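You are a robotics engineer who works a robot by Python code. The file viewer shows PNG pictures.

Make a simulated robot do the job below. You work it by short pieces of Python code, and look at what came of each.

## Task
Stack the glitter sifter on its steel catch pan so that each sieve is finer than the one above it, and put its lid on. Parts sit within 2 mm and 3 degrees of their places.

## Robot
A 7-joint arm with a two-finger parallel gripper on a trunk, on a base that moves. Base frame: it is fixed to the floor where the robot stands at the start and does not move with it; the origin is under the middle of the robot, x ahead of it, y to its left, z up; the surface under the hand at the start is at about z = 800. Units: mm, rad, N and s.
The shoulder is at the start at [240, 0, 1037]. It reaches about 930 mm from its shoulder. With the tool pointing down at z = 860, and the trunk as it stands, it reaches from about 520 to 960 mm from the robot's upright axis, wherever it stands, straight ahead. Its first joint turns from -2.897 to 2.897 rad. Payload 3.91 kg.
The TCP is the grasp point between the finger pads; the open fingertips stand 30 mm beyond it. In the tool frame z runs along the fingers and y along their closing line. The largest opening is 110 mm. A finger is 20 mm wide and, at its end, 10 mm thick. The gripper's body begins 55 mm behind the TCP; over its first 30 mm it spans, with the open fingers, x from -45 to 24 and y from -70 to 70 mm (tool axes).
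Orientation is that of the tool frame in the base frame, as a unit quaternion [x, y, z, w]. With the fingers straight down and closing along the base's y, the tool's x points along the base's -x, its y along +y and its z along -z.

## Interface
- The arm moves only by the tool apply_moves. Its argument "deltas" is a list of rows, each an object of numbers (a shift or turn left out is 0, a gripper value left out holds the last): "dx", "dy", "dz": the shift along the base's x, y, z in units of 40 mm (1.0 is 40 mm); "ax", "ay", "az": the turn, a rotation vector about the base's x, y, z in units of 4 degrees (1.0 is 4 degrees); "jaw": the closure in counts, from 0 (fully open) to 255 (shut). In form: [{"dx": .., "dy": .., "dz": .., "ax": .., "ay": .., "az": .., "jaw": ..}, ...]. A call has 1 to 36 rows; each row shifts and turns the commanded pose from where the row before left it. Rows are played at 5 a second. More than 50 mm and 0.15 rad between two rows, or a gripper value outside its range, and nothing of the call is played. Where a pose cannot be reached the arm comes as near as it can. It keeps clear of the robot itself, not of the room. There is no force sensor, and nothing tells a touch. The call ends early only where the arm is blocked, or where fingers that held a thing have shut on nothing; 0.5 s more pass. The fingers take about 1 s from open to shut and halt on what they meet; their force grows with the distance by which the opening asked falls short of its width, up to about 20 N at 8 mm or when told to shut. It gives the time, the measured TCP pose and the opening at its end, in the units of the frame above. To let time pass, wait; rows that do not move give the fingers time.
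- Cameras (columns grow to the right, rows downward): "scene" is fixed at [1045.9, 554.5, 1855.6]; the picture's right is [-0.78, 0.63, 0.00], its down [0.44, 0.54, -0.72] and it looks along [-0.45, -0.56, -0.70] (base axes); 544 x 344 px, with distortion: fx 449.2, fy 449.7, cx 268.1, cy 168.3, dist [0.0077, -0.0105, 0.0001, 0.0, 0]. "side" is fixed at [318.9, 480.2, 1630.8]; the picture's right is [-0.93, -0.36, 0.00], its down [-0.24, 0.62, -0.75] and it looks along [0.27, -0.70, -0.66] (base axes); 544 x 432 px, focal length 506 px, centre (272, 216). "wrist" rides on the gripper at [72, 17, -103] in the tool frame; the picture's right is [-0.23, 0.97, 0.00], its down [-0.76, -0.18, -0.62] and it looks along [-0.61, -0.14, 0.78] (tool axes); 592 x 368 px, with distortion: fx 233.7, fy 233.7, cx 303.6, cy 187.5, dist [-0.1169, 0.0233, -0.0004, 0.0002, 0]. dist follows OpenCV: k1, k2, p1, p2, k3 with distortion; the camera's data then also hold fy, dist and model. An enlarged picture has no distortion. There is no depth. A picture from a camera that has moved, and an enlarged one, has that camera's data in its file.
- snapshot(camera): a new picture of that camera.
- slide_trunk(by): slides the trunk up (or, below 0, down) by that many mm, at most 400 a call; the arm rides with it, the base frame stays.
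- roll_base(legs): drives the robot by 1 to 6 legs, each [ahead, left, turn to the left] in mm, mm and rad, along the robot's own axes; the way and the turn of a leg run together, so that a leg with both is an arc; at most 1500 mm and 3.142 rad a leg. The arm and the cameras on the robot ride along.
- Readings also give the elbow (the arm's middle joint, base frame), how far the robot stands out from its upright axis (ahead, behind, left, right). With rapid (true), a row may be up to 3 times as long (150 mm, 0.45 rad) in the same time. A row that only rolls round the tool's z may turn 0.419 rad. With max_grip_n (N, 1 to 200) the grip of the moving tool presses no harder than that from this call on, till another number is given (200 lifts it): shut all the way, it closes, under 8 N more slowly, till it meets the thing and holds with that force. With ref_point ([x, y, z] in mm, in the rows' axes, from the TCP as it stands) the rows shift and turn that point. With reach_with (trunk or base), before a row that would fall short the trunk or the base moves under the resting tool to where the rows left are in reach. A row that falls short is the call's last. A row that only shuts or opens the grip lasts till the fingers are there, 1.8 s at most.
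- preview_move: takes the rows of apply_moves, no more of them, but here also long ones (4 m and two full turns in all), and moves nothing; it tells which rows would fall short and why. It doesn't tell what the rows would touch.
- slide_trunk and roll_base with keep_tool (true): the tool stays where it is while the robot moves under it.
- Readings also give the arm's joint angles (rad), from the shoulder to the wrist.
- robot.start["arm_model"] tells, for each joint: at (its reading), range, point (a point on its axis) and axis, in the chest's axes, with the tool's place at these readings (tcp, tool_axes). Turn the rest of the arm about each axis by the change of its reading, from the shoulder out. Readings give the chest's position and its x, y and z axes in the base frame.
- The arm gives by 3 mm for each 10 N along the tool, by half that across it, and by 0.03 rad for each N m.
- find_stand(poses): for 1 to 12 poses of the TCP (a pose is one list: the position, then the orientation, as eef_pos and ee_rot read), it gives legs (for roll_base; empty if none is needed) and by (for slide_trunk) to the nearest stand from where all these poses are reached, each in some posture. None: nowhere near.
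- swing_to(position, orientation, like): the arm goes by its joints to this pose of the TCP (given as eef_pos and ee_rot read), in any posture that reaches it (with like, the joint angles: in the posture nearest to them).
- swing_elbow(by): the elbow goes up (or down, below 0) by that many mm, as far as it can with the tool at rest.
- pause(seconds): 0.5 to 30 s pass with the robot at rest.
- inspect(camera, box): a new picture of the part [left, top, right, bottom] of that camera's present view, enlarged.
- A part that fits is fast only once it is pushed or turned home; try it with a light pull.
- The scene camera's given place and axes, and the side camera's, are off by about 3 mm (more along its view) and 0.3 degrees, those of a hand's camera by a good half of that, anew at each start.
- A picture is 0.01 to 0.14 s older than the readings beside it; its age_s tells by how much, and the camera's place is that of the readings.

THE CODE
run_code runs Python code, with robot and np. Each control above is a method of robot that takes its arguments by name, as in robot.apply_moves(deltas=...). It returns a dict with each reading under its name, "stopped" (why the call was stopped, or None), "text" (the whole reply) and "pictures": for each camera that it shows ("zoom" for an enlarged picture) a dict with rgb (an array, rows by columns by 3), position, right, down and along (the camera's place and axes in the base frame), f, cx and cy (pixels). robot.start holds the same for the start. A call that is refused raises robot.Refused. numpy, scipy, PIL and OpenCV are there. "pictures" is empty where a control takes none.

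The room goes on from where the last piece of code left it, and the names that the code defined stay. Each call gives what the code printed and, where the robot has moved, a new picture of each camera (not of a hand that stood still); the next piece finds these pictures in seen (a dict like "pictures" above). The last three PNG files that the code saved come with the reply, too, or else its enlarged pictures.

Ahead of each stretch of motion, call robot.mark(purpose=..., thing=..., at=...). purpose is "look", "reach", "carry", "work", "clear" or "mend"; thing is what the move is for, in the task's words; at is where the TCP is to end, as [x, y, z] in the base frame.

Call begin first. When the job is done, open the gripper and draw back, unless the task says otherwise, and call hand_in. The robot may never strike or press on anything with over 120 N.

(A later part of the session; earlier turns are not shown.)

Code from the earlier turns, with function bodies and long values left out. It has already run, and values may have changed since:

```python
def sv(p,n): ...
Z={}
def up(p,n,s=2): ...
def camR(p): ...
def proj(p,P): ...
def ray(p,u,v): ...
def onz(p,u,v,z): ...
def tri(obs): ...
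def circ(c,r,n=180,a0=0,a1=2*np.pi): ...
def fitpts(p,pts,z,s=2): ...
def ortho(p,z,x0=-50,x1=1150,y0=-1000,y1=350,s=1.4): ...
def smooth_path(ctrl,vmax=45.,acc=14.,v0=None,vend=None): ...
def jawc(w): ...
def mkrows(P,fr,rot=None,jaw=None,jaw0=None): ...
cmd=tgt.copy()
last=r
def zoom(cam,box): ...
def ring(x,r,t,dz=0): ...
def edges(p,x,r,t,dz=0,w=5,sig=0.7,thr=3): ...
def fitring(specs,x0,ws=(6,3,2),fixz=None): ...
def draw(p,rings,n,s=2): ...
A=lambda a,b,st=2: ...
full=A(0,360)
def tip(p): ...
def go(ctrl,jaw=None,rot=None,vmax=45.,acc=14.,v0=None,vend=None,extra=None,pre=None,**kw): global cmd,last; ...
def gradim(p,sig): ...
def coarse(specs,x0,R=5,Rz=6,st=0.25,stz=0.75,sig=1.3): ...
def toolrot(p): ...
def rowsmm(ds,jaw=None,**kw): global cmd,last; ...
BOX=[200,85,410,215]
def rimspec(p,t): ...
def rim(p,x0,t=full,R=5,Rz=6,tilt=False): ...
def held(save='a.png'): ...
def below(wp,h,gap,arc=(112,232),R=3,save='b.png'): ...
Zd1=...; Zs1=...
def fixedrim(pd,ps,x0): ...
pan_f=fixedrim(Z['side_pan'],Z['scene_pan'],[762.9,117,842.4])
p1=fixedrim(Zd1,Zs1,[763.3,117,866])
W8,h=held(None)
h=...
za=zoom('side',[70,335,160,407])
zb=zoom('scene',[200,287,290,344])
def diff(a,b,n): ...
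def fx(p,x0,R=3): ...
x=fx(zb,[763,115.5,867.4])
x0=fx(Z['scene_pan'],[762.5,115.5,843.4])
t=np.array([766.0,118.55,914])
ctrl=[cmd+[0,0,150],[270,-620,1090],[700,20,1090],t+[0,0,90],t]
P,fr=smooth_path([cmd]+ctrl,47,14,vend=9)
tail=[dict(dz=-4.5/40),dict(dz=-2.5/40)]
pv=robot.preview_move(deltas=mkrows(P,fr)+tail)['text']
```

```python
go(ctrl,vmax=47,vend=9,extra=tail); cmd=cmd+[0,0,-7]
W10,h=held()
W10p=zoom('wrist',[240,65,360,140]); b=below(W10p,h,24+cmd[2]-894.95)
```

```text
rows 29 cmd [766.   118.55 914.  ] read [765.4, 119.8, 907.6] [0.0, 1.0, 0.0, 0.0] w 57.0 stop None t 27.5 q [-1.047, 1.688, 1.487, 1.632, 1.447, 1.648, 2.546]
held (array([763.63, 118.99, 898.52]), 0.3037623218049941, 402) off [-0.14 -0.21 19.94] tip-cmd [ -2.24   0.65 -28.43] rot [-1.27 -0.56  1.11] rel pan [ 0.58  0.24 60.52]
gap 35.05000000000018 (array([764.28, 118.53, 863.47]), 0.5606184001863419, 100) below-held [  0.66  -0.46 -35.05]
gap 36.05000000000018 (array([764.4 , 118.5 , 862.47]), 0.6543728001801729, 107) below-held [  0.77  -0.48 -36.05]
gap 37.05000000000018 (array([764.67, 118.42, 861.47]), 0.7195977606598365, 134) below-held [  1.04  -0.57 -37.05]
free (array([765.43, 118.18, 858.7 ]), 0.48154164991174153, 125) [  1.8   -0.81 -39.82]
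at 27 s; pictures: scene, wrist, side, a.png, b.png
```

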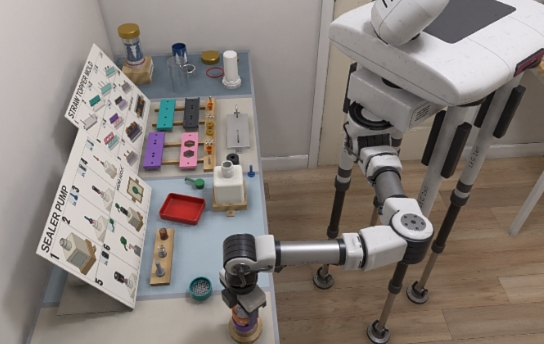

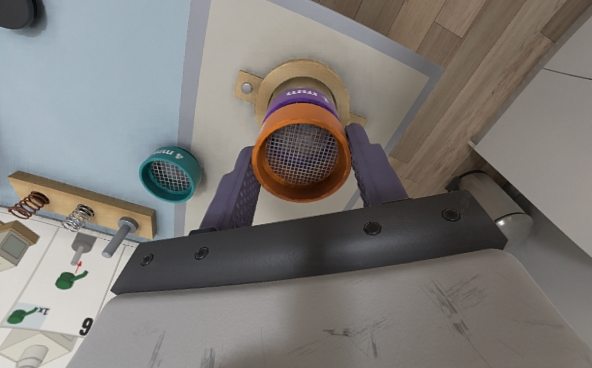

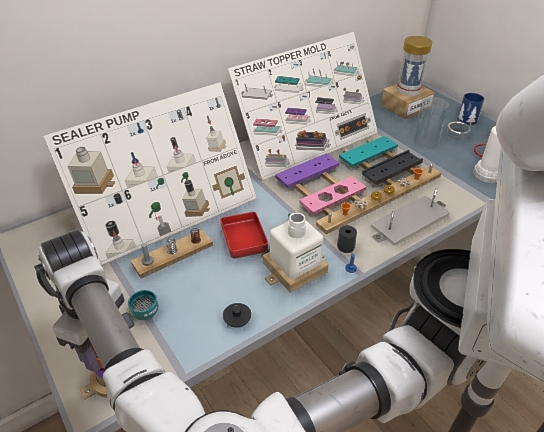

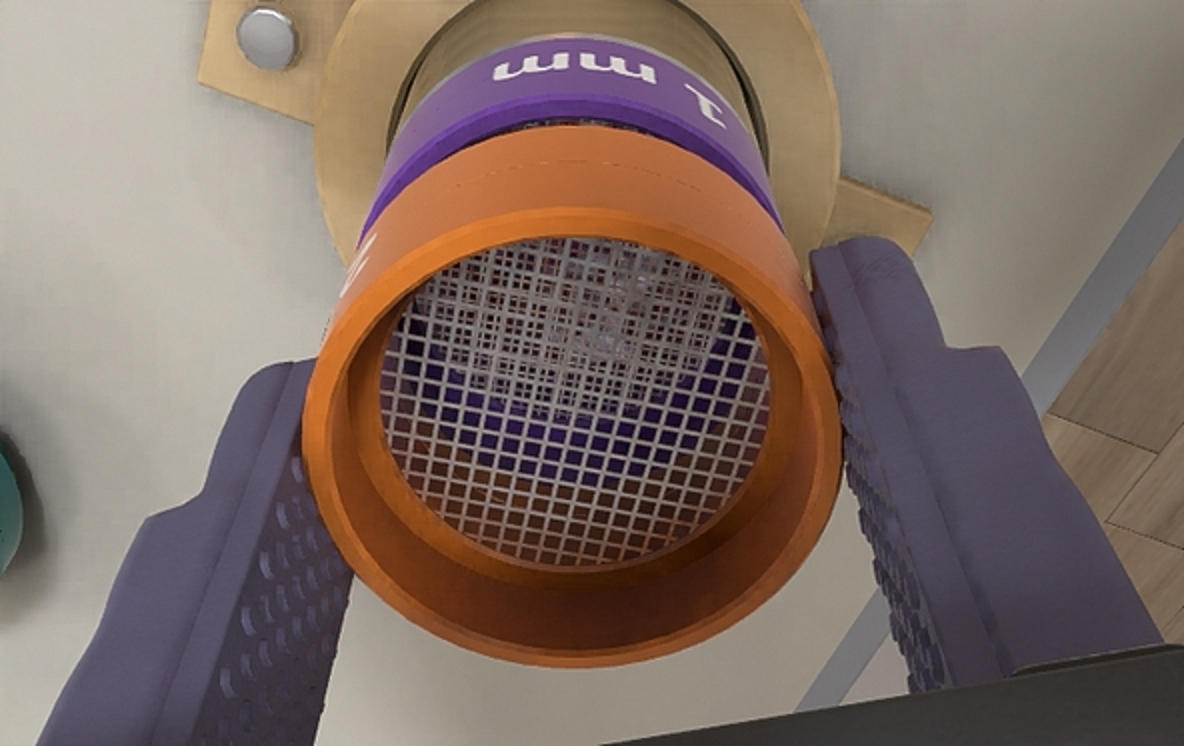

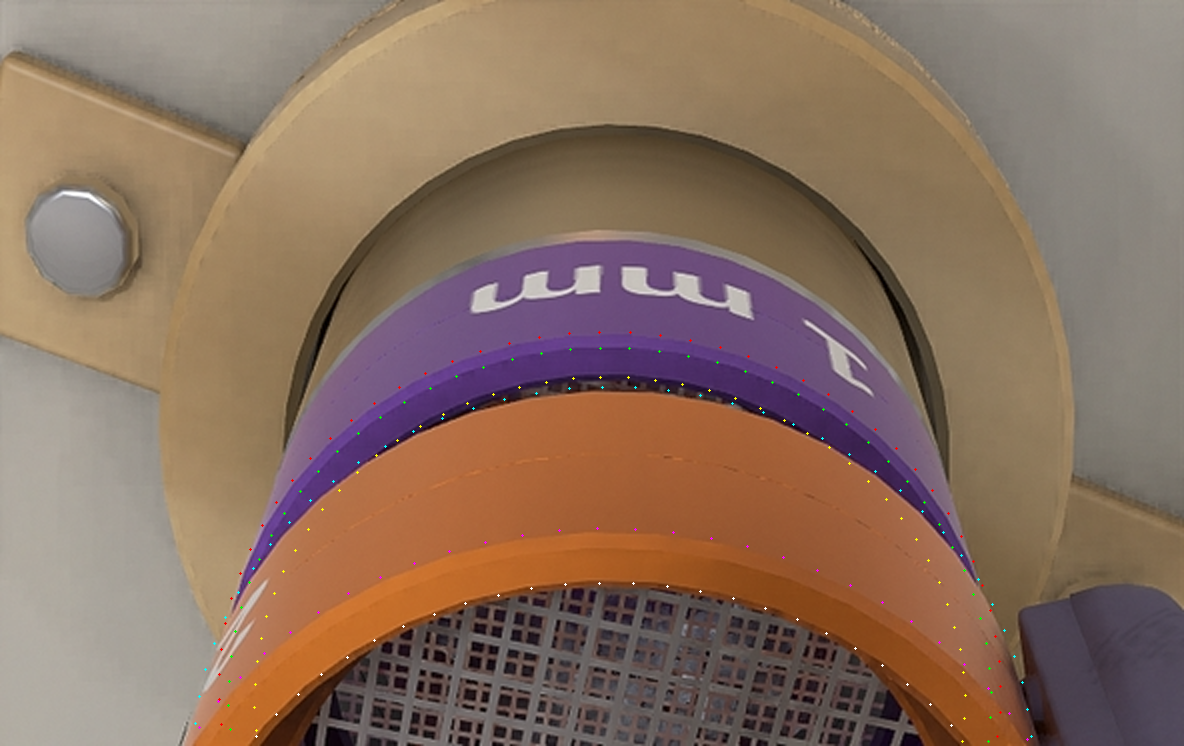

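```python
rowsmm([[-0.1,-0.1,-3],[0,0,-3],[-0.1,0,-3],[-0.1,0,-3],[0,0,-2.5]])
W11,h=held()
W11p=zoom('wrist',[240,65,360,140]); up(W11p,'b.png')
Zs=zoom('scene',[200,280,290,337]); up(Zs,'c.png')
```

```text
cmd [765.7  118.45 892.5 ] read [764.3, 119.2, 894.6] [0.0, 1.0, 0.0, 0.0] w 57.0 stop None t 28.8
held (array([761.84, 117.16, 886.96]), 0.3809074050765071, 411) off [-0.02 -0.23 19.84] tip-cmd [ -3.84  -1.06 -25.37] rot [-0.49 -0.04 -0.4 ] rel pan [-1.21 -1.59 48.96]
at 29 s; pictures: scene, wrist, side, a.png, b.png, c.png
```

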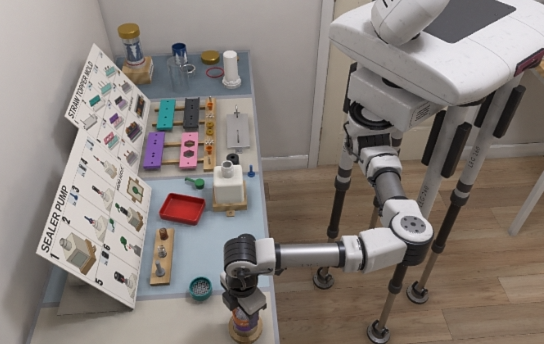

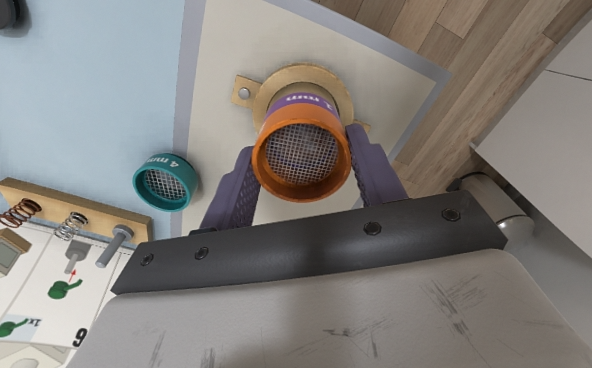

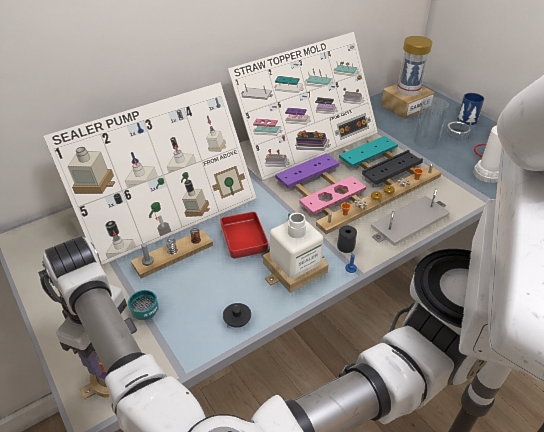

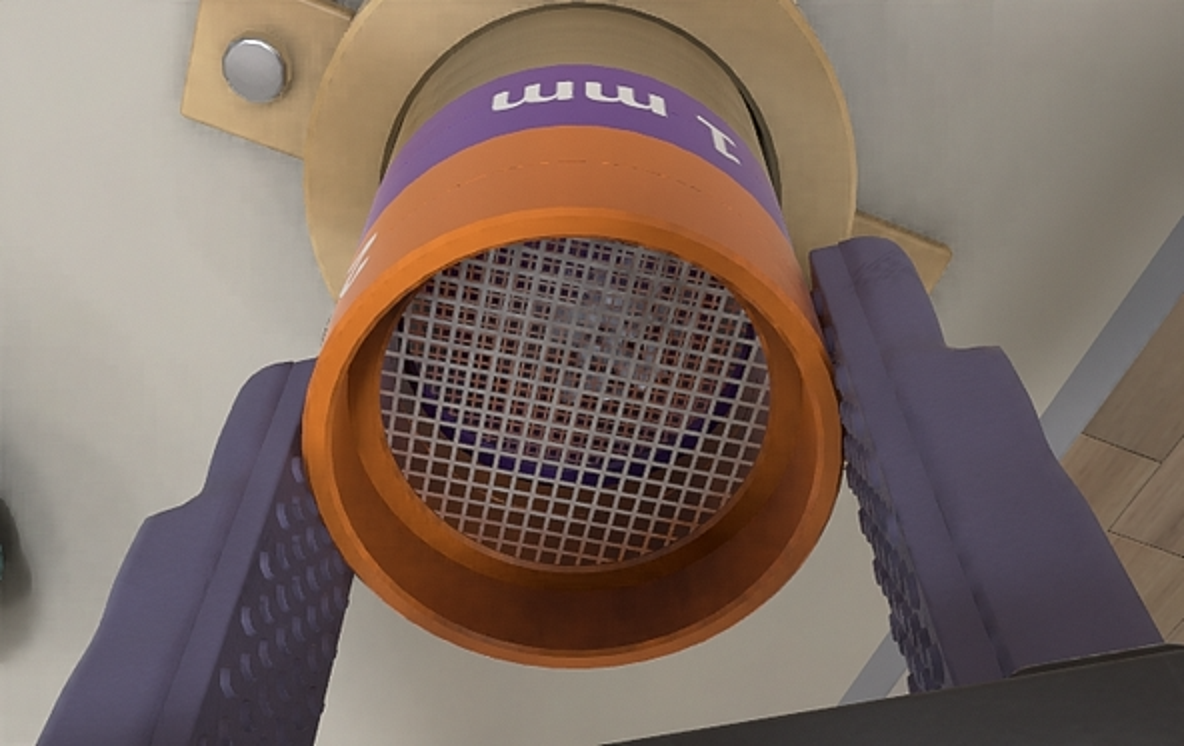

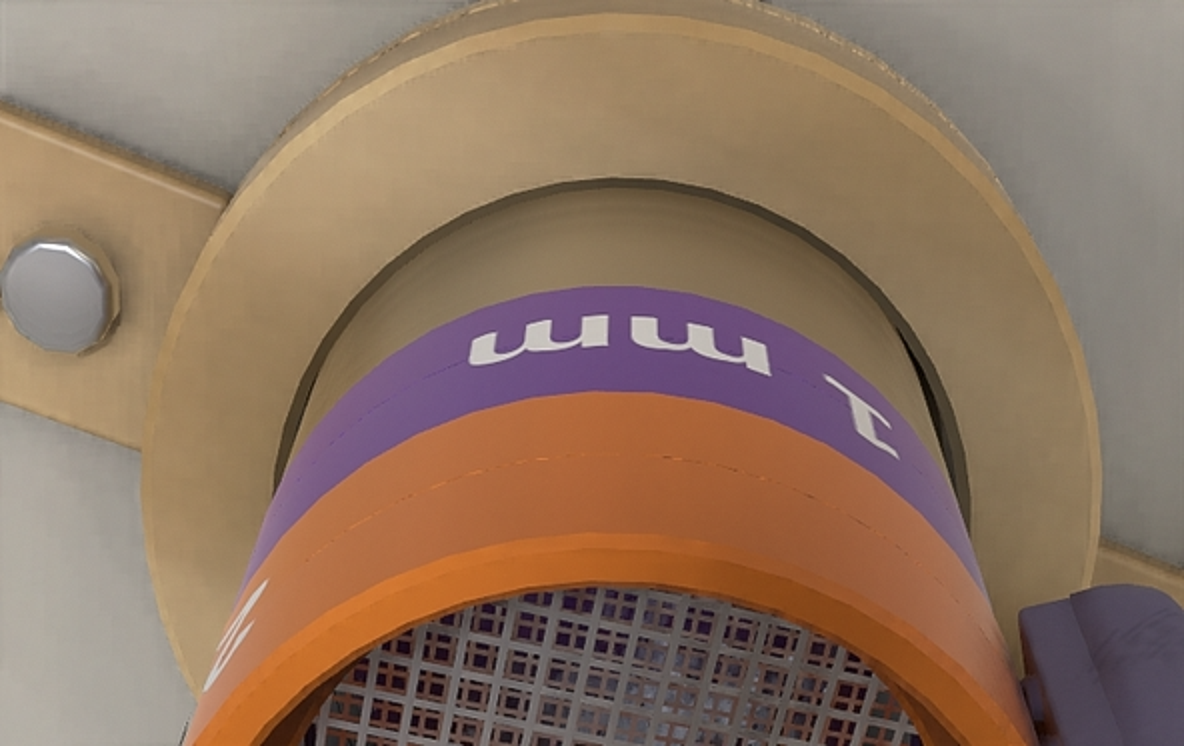

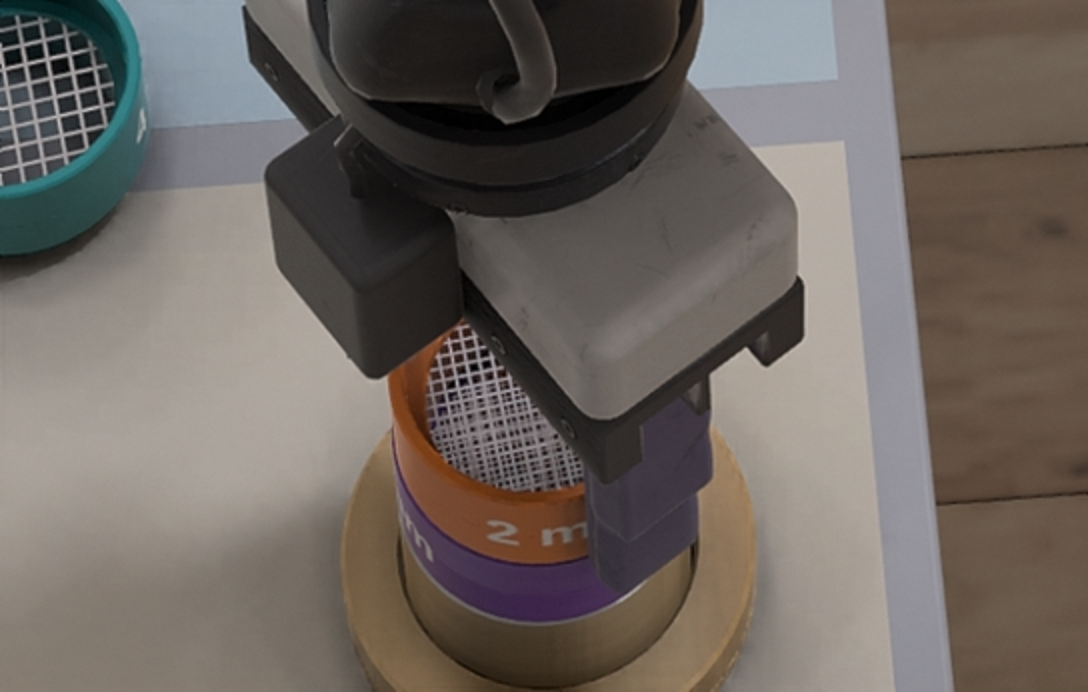

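```python
ref_scene=np.array([762.5,115.0,843.4]); ref_side=np.array([762.6,118.2,843.4])
RS=28.85
def arcfit(p,z,arc,r=RS,x0=ref_scene):
    sp=[(p,r,0,A(*arc))]; c=coarse(sp,[x0[0],x0[1],z],R=2,Rz=0,st=0.1,sig=0.8); return fitring(sp,c,ws=(2,1.5),fixz=z)
print('pan0 chamfer',arcfit(Z['scene_pan'],842.6,(-25,100)))
print('purple bottom before',arcfit(zb,843.4,(-25,100)))
print('purple bottom',arcfit(Zs,843.4,(-25,95)))
print('orange bottom',arcfit(Zs,867.4,(-25,75)))
print('orange top',arcfit(Zs,891.4,(-70,75),r=26.2))
draw(Zs,[(ref_scene,RS,-.8),(ref_scene,RS,24),(ref_scene,RS,47.2),(ref_scene,26.2,48)],'a.png')
# wrist: held sieve against the holder's fixed ring
def holder(wp,h,dz):
    sp=[(wp,HR,0,A(95,250))]; z=h[2]-dz; c=coarse(sp,[h[0],h[1],z],R=2.5,Rz=0,st=0.1); a=fitring(sp,c,ws=(2.5,2),fixz=z); return a
print(fitpts(Z['side_pan'],[(318,505),(735,410),(480,631),(350,583),(660,555)],820))
for z in (815,817,819,821): print(z,fitpts(Z['side_pan'],[(318,505),(735,410),(480,631),(350,583),(660,555)],z),fitpts(Z['scene_pan'],[(397,470),(699,455),(545,604),(420,545),(670,538)],z))
```

```text
pan0 chamfer (array([761.97, 114.5 , 842.6 ]), 0.1509057398332492, 45)
purple bottom before (array([763.49, 114.43, 843.4 ]), 0.20230683482265877, 59)
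purple bottom (array([762.96, 115.  , 843.4 ]), 0.030797657498394672, 47)
orange bottom (array([761.74, 114.85, 867.4 ]), 0.16655276807500521, 50)
orange top (array([761.75, 115.04, 891.4 ]), 0.3504828110591973, 43)
(array([762.67, 118.17,  30.47]), np.float64(0.24493945062433298))
815 (array([765.41, 115.94,  30.66]), np.float64(0.24644993063436615)) (array([761.44, 113.04,  30.56]), np.float64(0.24747748152890026))
817 (array([764.32, 116.83,  30.58]), np.float64(0.2458457385787689)) (array([761.99, 113.89,  30.5 ]), np.float64(0.24700183767424377))
819 (array([763.22, 117.72,  30.51]), np.float64(0.24524154663065545)) (array([762.53, 114.74,  30.44]), np.float64(0.24652619384340824))
821 (array([762.13, 118.61,  30.43]), np.float64(0.24463735460540548)) (array([763.08, 115.59,  30.39]), np.float64(0.24605054997539355))
at 29 s; pictures: a.png
```

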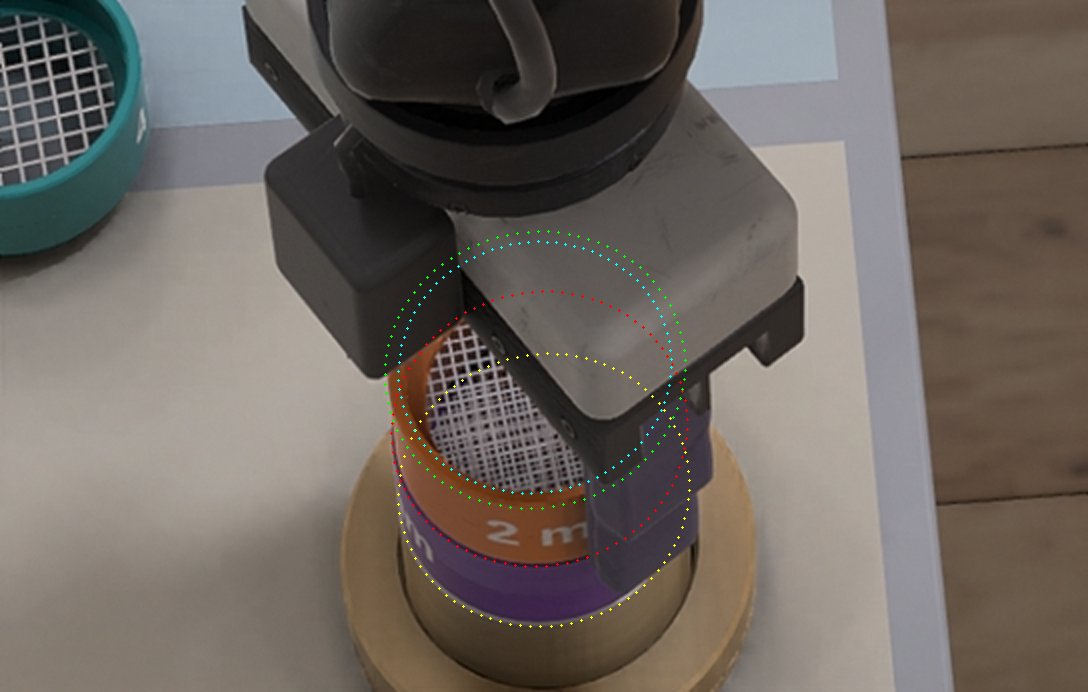

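```python
robot.mark(purpose='clear',thing='2 mm sieve',at=[765.7,118.5,930])
go([cmd+[0,0,38]],pre=[dict(jaw=jawc(82))],vmax=25,acc=12)
t=np.array([797.4,-32.3,838.0])
robot.mark(purpose='reach',thing='4 mm sieve',at=list(t))
ctrl=[cmd+[10,-50,30],[t[0],t[1],965],t+[0,0,85],t+[0,0,50],t]
P,fr=smooth_path([cmd]+ctrl,35,11,vend=4); print(P)
go(ctrl,vmax=35,acc=11,vend=4)
off=np.array([0.3,0,20]); W12=zoom('wrist',BOX); a=rim(W12,tip(W12)+off); print(a,a[0]-tip(W12))
draw(W12,[(a[0],26.3,0),(a[0],29,-.8)],'a.png')
Zs2=zoom('scene',[200,280,290,337]); up(Zs2,'b.png'); print(fx(Zs2,[762.5,115,891.4])-ref_scene)
Zd2=zoom('side',[62,322,152,394]); up(Zd2,'c.png'); print(fx(Zd2,[762.5,118,891.4])-ref_side)
```

```text
rows 5 cmd [765.7  118.45 930.5 ] read [765.3, 119.0, 930.8] [0.0, 1.0, 0.0, 0.0] w 81.8 stop None t 30.7 q [-1.044, 1.719, 1.457, 1.62, 1.417, 1.676, 2.548]
[[765.7  118.45 930.5 ]
 [766.93 112.32 933.88]
 [770.13  96.72 940.5 ]
 [775.52  70.77 947.36]
 [782.14  39.32 950.08]
 [788.74   8.2  945.22]
 [794.31 -17.89 927.8 ]
 [796.89 -29.93 898.33]
 [797.36 -32.09 871.91]
 [797.4  -32.29 853.  ]
 [797.4  -32.3  841.69]
 [797.4  -32.3  838.  ]]
rows 11 cmd [797.4 -32.3 838. ] read [798.4, -32.1, 838.1] [0.0, 1.0, 0.0, 0.0] w 81.8 stop None t 33.2 q [-0.728, 1.623, 1.607, 1.573, 1.518, 1.534, 2.299]
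(array([793.94, -32.39, 828.26]), 0.30510965625720254, 390) [-0.92  0.18 19.9 ]
[-0.6  0.4 48. ]
[-0.9 -0.1 48. ]
at 33 s; pictures: scene, wrist, side, a.png, b.png, c.png
```

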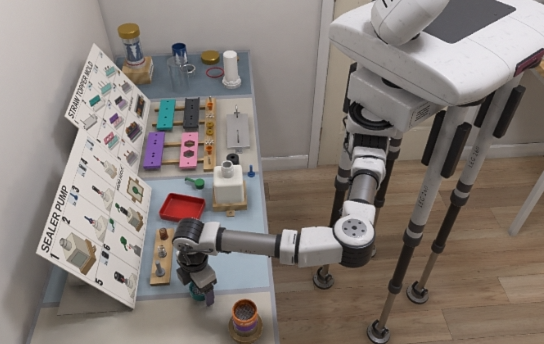

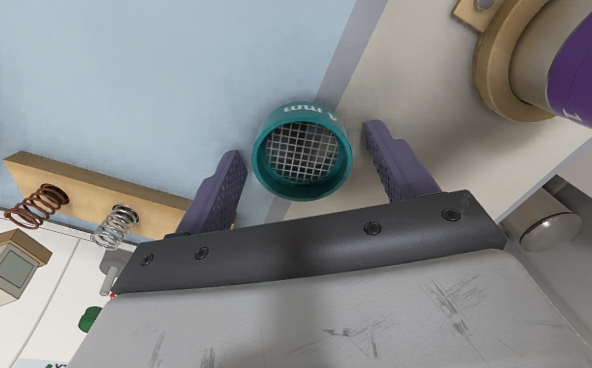

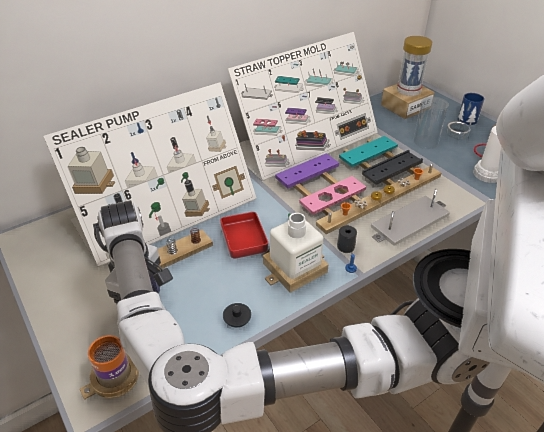

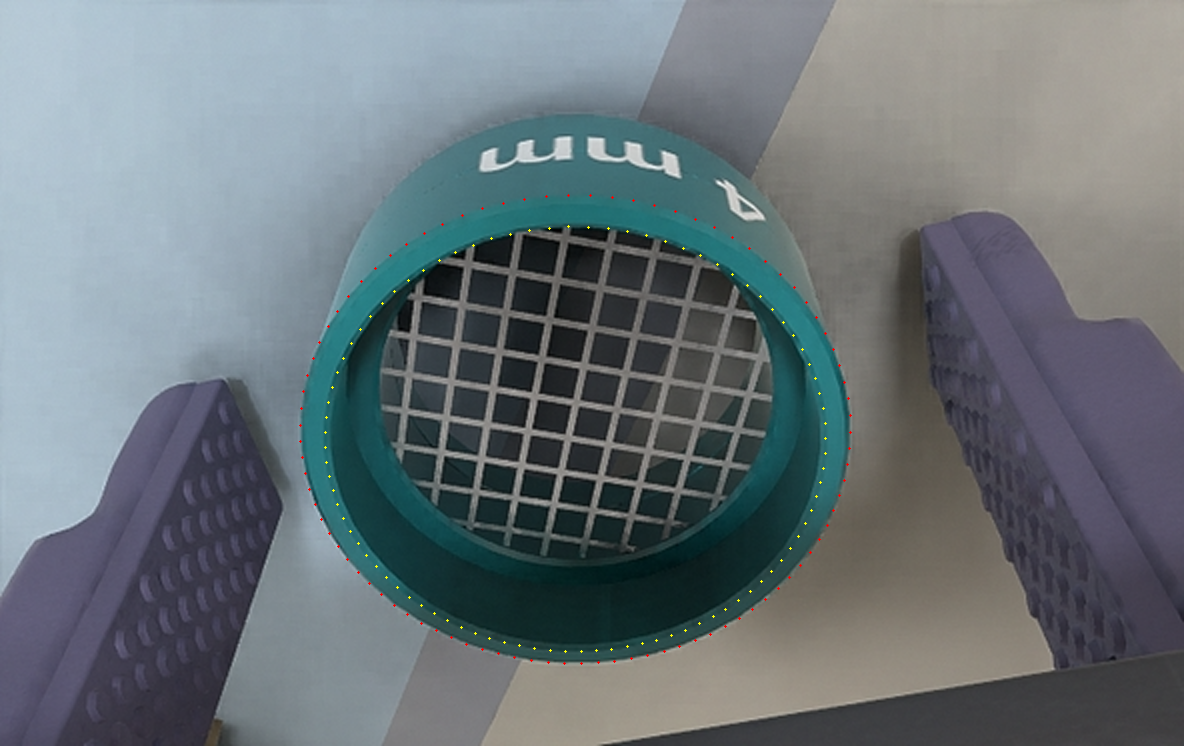

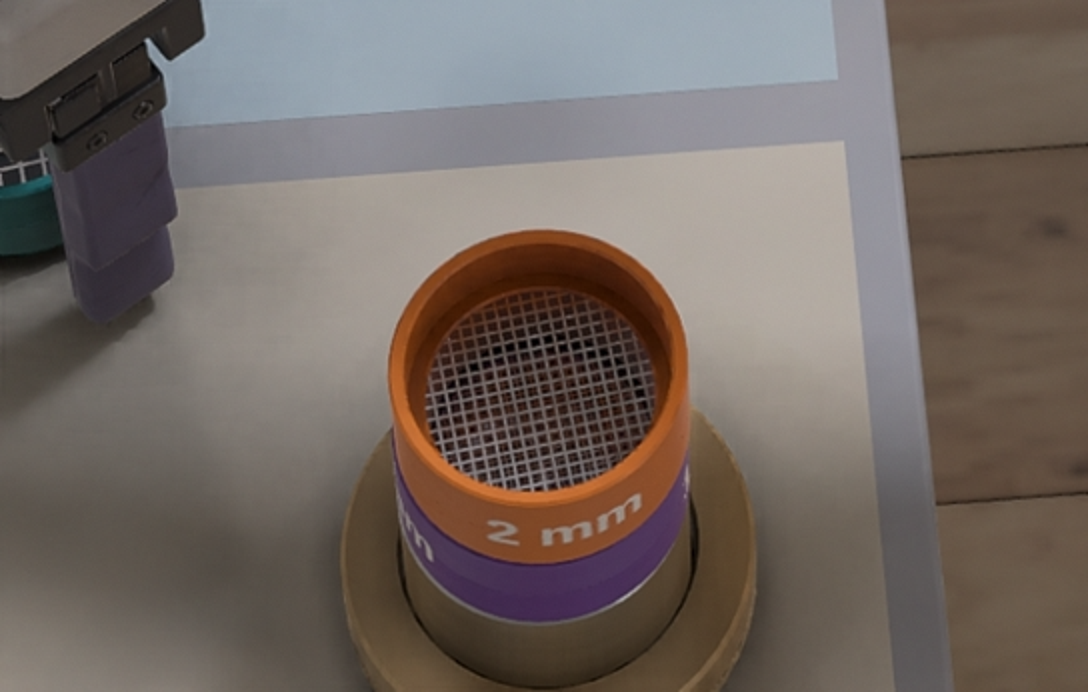

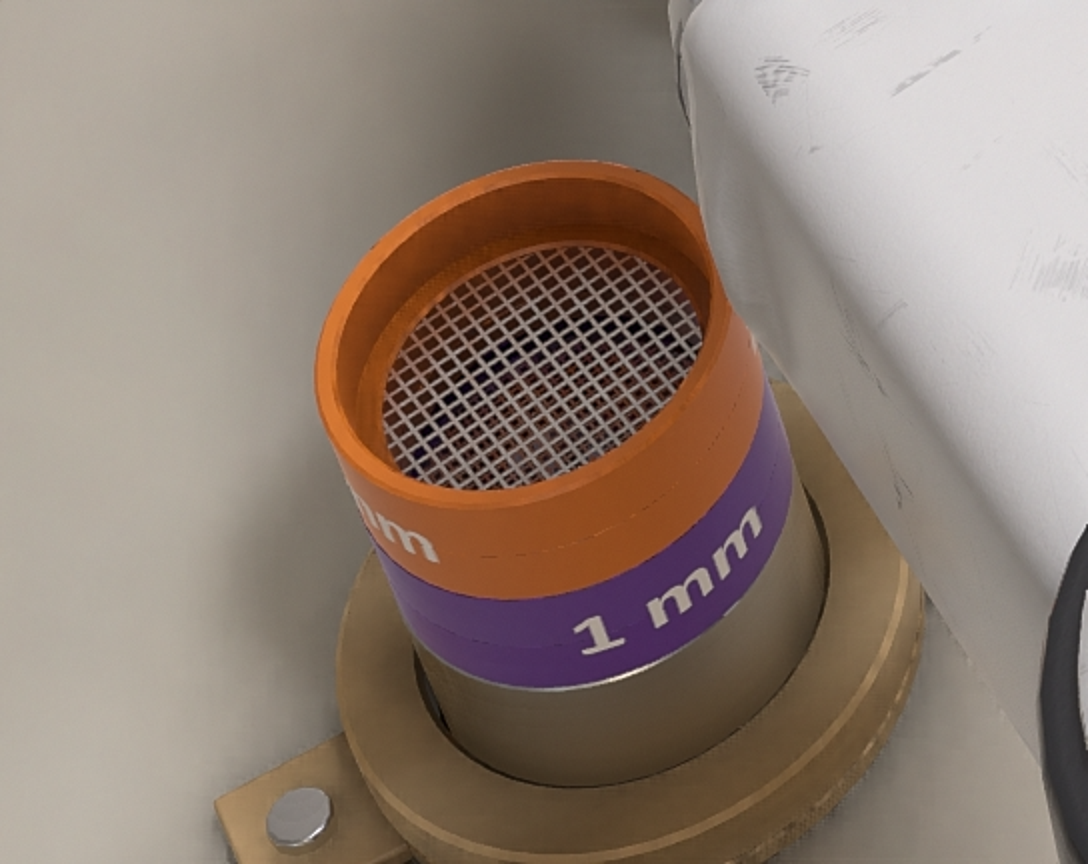

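```python
rowsmm([[0,0,0]],jaw=255)
off=np.array([-0.9,-0.2,19.9]); W13,h=held(None); off=h-tip(W13)
if 55<last['gripper_width']<59:
    zs=894.95+24-(off[2]-19.76)
    t=np.array([765.9-off[0],118.2-off[1],zs+19])
    robot.mark(purpose='carry',thing='4 mm sieve',at=[float(t[0]),float(t[1]),float(zs)])
    ctrl=[cmd+[0,0,80],cmd+[-3,15,150],t+[5,-25,50],t+[0,0,30],t]
    P,fr=smooth_path([cmd]+ctrl,35,11,vend=8); print(P)
    go(ctrl,vmax=35,acc=11,vend=8,extra=tail); cmd=cmd+[0,0,-7]
    W14,h=held()
    W14p=zoom('wrist',[240,65,360,140]); b=below(W14p,h,24+cmd[2]-zs)
    Zs=zoom('scene',[200,280,290,337]); up(Zs,'c.png')
    print('teal bottom',arcfit(Zs,891.4+12.3,(-25,70)))
```

```text
cmd [797.4 -32.3 838. ] read [798.4, -32.2, 837.9] [0.0, 1.0, 0.0, 0.0] w 56.8 stop None t 34.8
held (array([793.85, -32.94, 828.43]), 0.36815682311796294, 410) off [-1.12 -0.24 20.26] tip-cmd [ -2.43  -0.4  -29.83] rot [-1.08 -1.75 -0.51] rel pan [  30.8  -151.69   -9.57]
[[797.4  -32.3  838.  ]
 [797.39 -32.25 845.21]
 [797.24 -31.52 862.71]
 [796.47 -27.7  890.23]
 [794.28 -16.79 920.96]
 [790.31   2.9  946.67]
 [784.83  30.06 963.89]
 [778.55  61.21 971.39]
 [772.54  91.03 968.82]
 [768.59 110.62 958.05]
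 [767.17 117.7  944.89]
 [767.02 118.44 937.45]]
rows 13 cmd [767.02 118.44 937.45] read [766.7, 120.2, 931.8] [0.0, 1.0, 0.0, 0.0] w 56.8 stop None t 37.9 q [-1.038, 1.723, 1.463, 1.611, 1.414, 1.672, 2.553]
held (array([763.42, 117.71, 923.29]), 0.3147801226710343, 403) off [-1.33 -0.23 20.48] tip-cmd [ -2.27  -0.5  -27.64] rot [ 0.27 -1.38  0.34] rel pan [ 0.37 -1.04 85.29]
gap 35.0 (array([761.62, 117.72, 888.29]), 0.538092533453145, 121) below-held [ -1.8    0.01 -35.  ]
gap 36.0 (array([761.83, 117.66, 887.29]), 0.3918783357544528, 129) below-held [ -1.59  -0.05 -36.  ]
gap 37.0 (array([762.08, 117.56, 886.29]), 0.3588872395565756, 133) below-held [ -1.34  -0.15 -37.  ]
free (array([762.24, 117.51, 885.71]), 0.46030594703204974, 141) [ -1.18  -0.2  -37.57]
teal bottom (array([763.26, 114.95, 903.7 ]), 0.13112560595511447, 40)
at 38 s; pictures: scene, wrist, side, a.png, b.png, c.png
```

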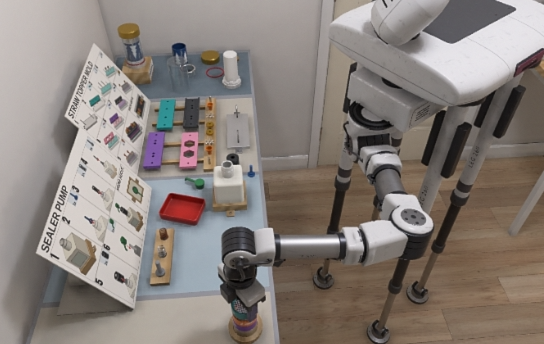

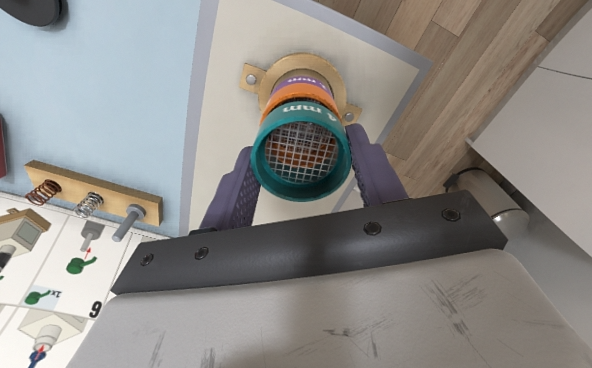

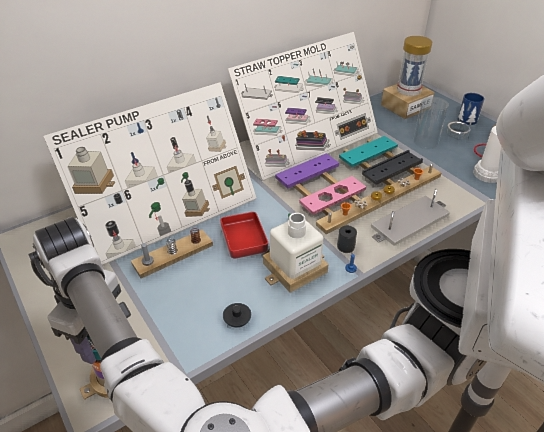

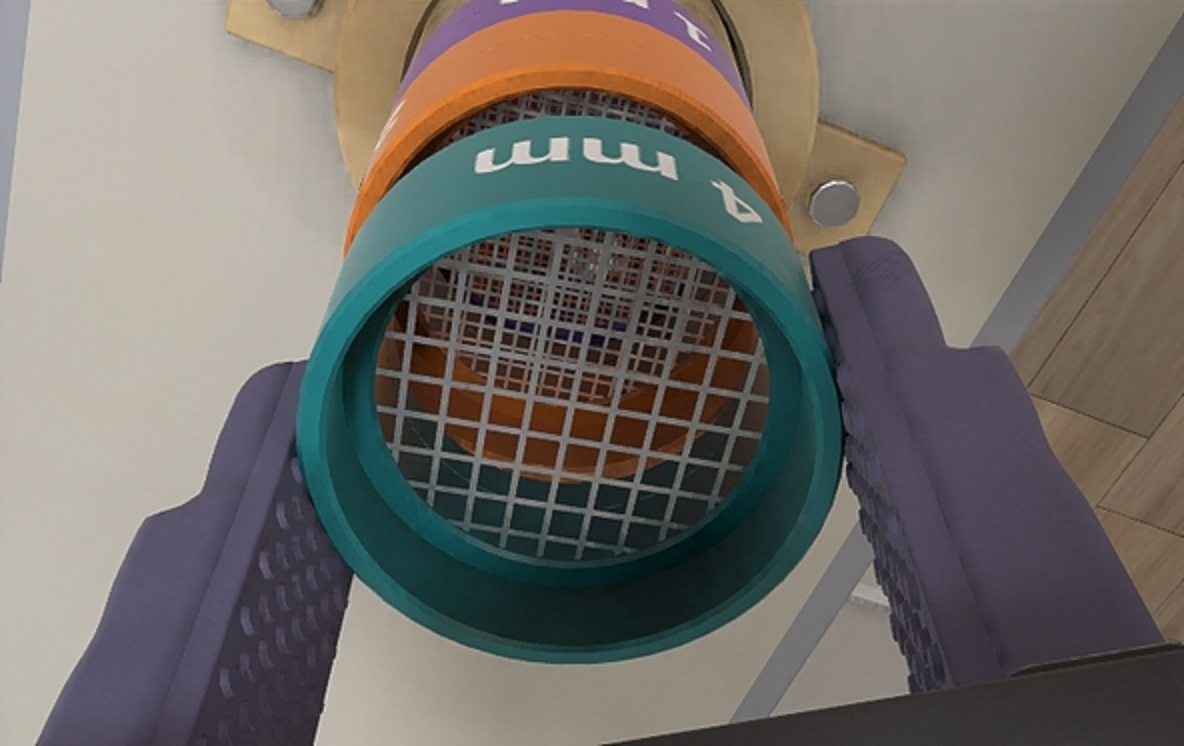

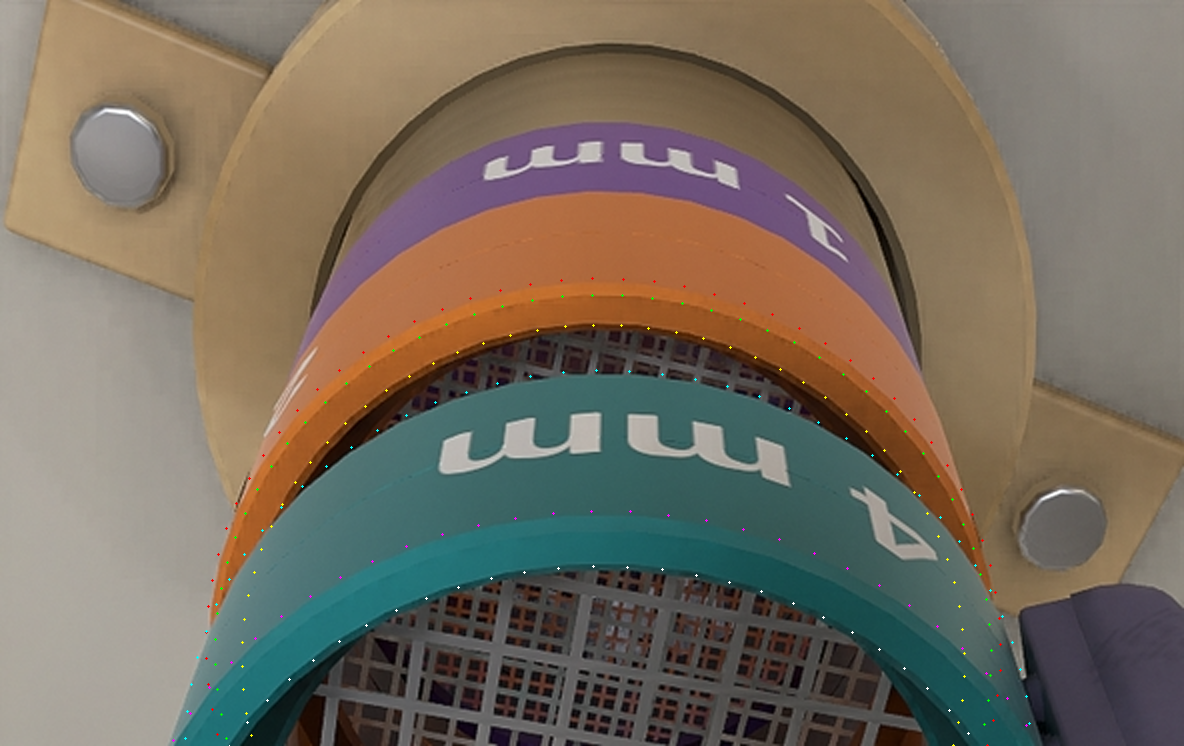

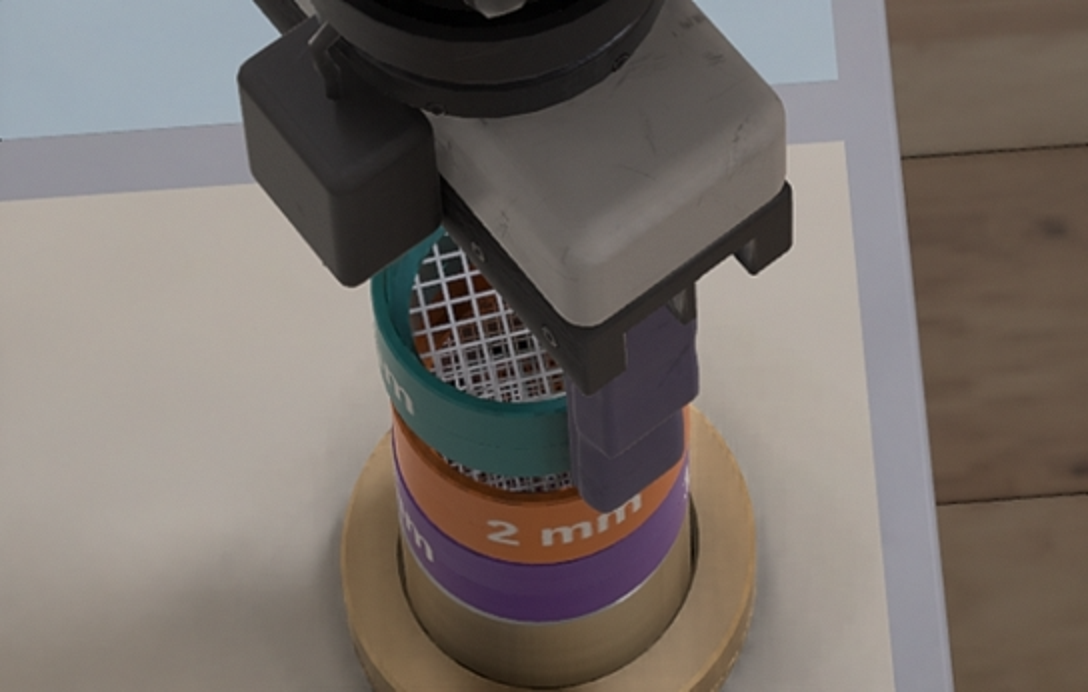

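```python
rowsmm([[-1.1,0,-3],[0,0,-3],[0,0,-3],[0,0,-3],[0,0,-2.5]])
W15,h=held()
Zs=zoom('scene',[200,280,290,337]); up(Zs,'c.png')
print('teal bottom',arcfit(Zs,891.4,(-25,70))[0]-ref_scene,'orange bottom',arcfit(Zs,867.4,(-25,110))[0]-ref_scene)
print('teal top',arcfit(Zs,915.4,(-70,70),r=26.2)[0]-ref_scene)
# lid geometry from fixed cameras
for k,x0 in (('side_lid',[610.5,-84.6,813.5]),('scene_lid',[610,-87.5,813.5])):
    sp=[(Z[k],RS,-0.8,A(190,390) if k=='side_lid' else A(130,340))]; c=coarse(sp,x0,R=3,Rz=0,st=0.1,sig=0.8); print(k,fitring(sp,c,ws=(2,1.5),fixz=x0[2]))
    if k=='side_lid': draw(Z[k],[(c,RS,-.8),(c,RS,-4),(c,25,-11),(c,9,0),(c,9,16),(c,7,18)],'b.png')
```

```text
cmd [765.92 118.44 915.95] read [766.5, 119.1, 919.5] [0.0, 1.0, 0.0, 0.001] w 56.8 stop None t 39.1
held (array([762.44, 117.67, 910.19]), 0.30461528319250464, 418) off [-1.43 -0.17 20.61] tip-cmd [ -2.05  -0.59 -26.37] rot [-1.14 -3.18  0.17] rel pan [-0.61 -1.08 72.19]
teal bottom [-0.5   0.36 48.  ] orange bottom [-0.82 -0.18 24.  ]
teal top [-0.68  0.76 72.  ]
side_lid (array([610.19, -84.13, 813.5 ]), 0.09126768647080777, 101)
scene_lid (array([609.4 , -88.17, 813.5 ]), 0.1529312962280291, 106)
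at 39 s; pictures: scene, wrist, side, a.png, c.png, b.png
```

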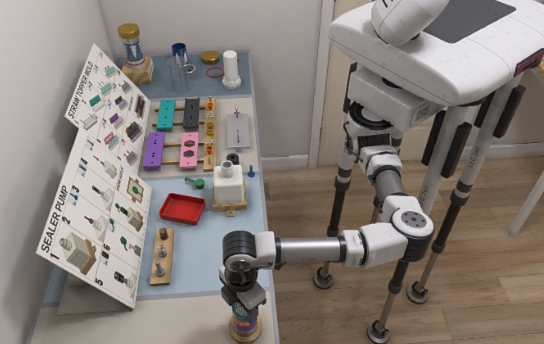

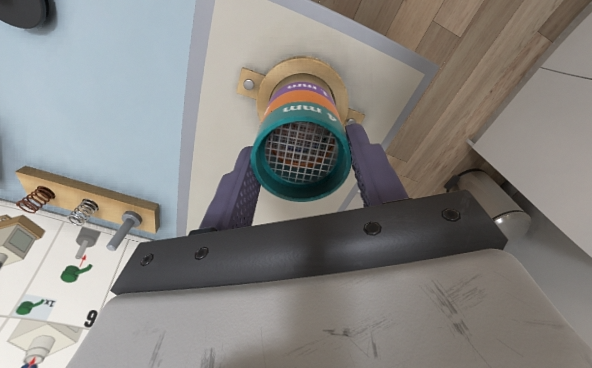

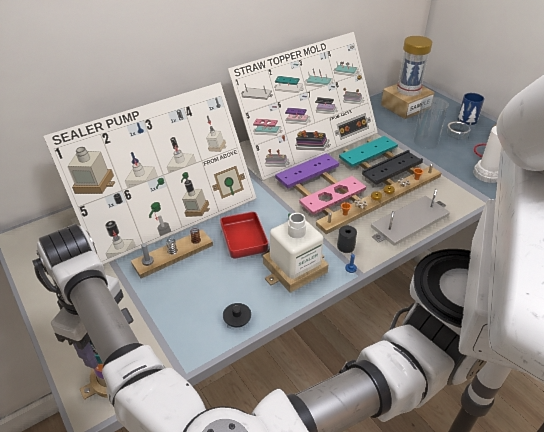

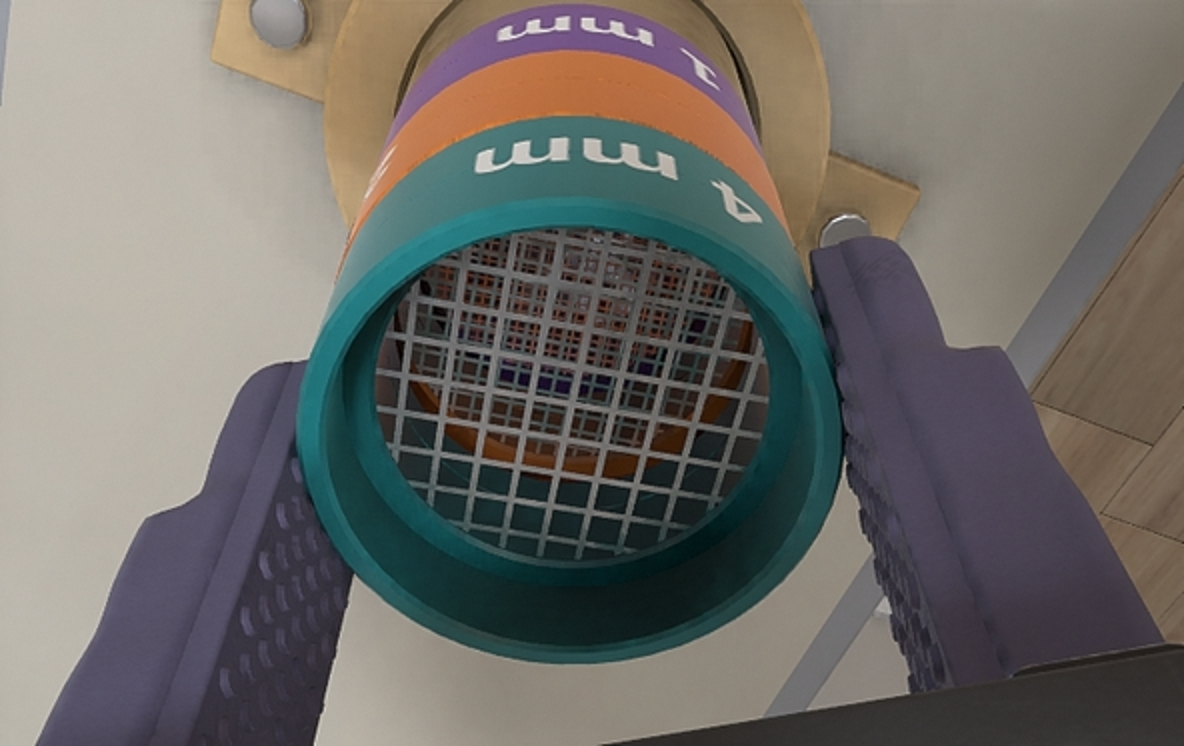

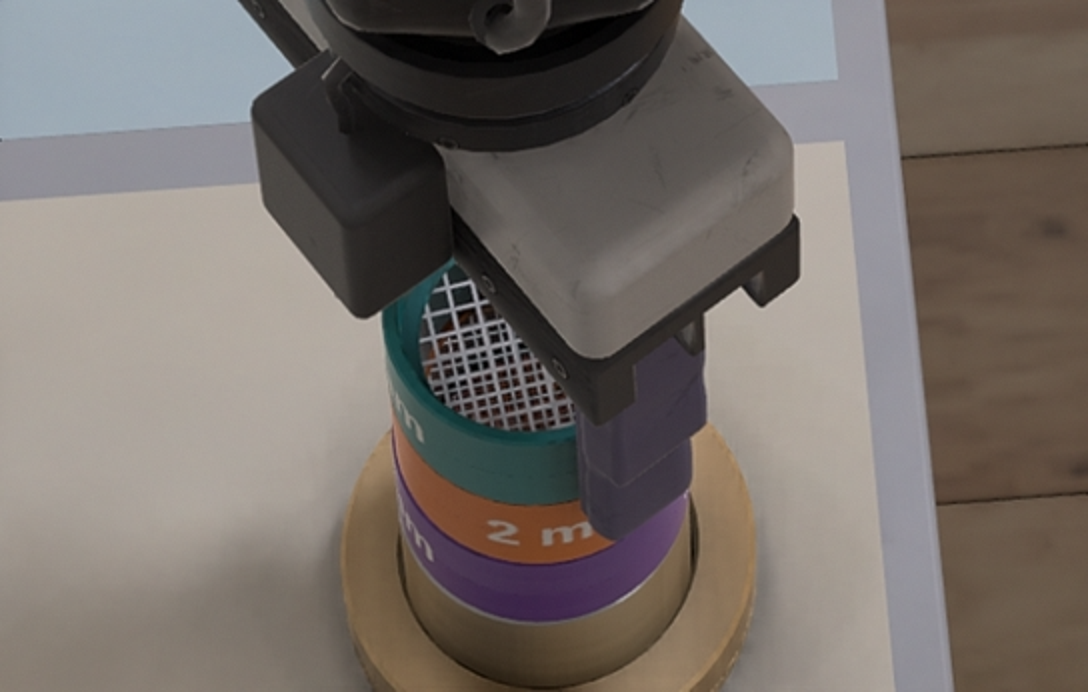

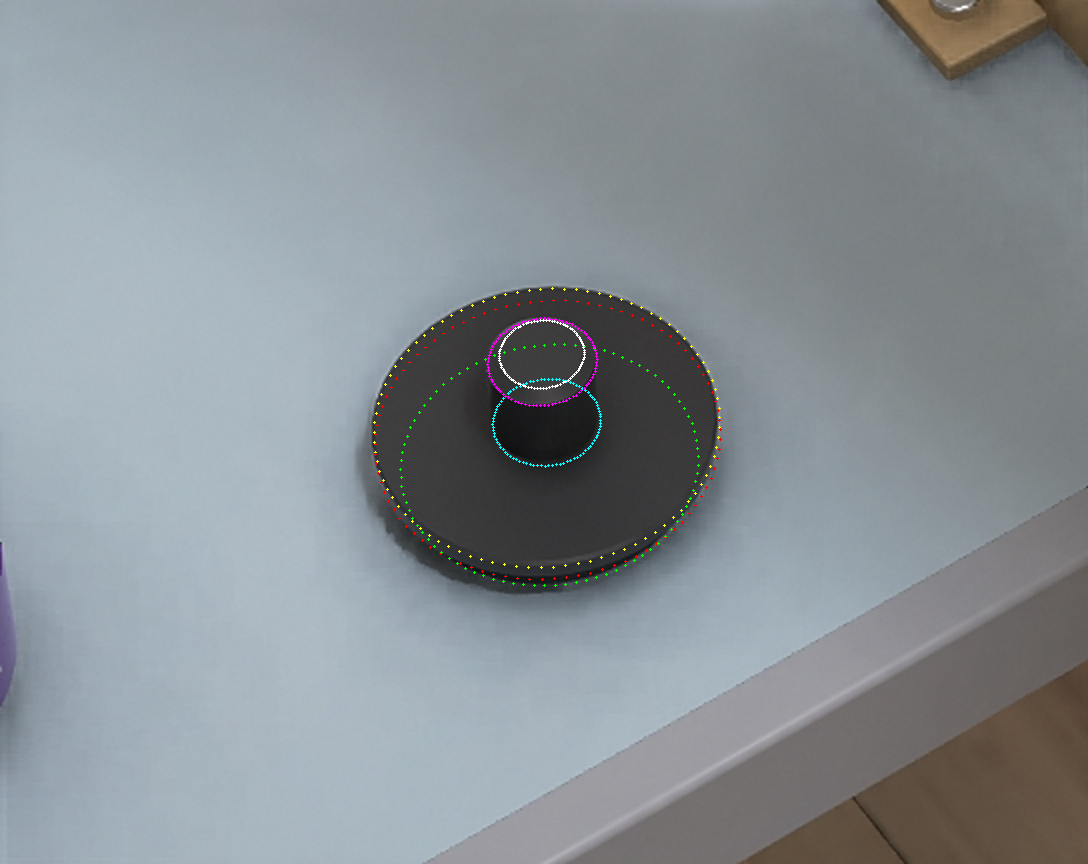

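```python
robot.mark(purpose='clear',thing='4 mm sieve',at=[765.9,118.4,955])
go([cmd+[0,0,39]],pre=[dict(jaw=jawc(82))],vmax=25,acc=12)
t=np.array([613.6,-83.8,842.0])
robot.mark(purpose='reach',thing='lid',at=list(t))
ctrl=[cmd+[-40,-55,25],[t[0],t[1],975],t+[0,0,60],t]
P,fr=smooth_path([cmd]+ctrl,40,12,vend=4); print(P)
go(ctrl,vmax=40,acc=12,vend=4,jaw=jawc(44))
W16=zoom('wrist',[200,65,410,195])
def lidfit(p,x0,t,R=4,Rz=4):
    sp=[(p,28.9,-0.8,t)]; c=coarse(sp,x0,R,Rz); return fitring(sp,c,ws=(2.5,2))
x0=tip(W16)+[0,0,-4]
draw(W16,[(x0,28.9,-.8),(x0,28.9,-3),(x0,9,0),(x0,9,16),(x0,7,18)],'a.png')
Zs3=zoom('scene',[200,280,290,337]); up(Zs3,'b.png'); print(fx(Zs3,[762.5,115,915.4])-ref_scene)
Zd3=zoom('side',[62,322,152,394]); up(Zd3,'c.png'); print(fx(Zd3,[762.5,118,915.4])-ref_side)
```

```text
rows 5 cmd [765.92 118.44 954.95] read [764.4, 119.6, 956.6] [0.0, 1.0, 0.0, 0.001] w 81.9 stop None t 41.1 q [-1.04, 1.754, 1.429, 1.599, 1.382, 1.702, 2.559]
[[765.92 118.44 954.95]
 [761.26 112.06 957.53]
 [749.59  96.25 962.07]
 [730.57  70.77 965.99]
 [706.81  39.16 966.68]
 [683.09   7.74 962.96]
 [659.87 -22.92 953.85]
 [638.31 -51.33 936.98]
 [621.66 -73.22 908.99]
 [615.16 -81.75 880.43]
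 [613.74 -83.62 858.81]
 [613.6  -83.8  845.96]
 [613.6  -83.8  842.  ]]
rows 12 cmd [613.6 -83.8 842. ] read [615.0, -83.2, 843.0] [0.0, 1.0, 0.0, 0.001] w 44.1 stop None t 43.9 q [-0.894, 1.695, 1.6, 2.22, 1.491, 1.473, 1.82]
[-0.7  0.4 72. ]
[-0.9  0.3 72. ]
at 44 s; pictures: scene, wrist, side, a.png, b.png, c.png
```

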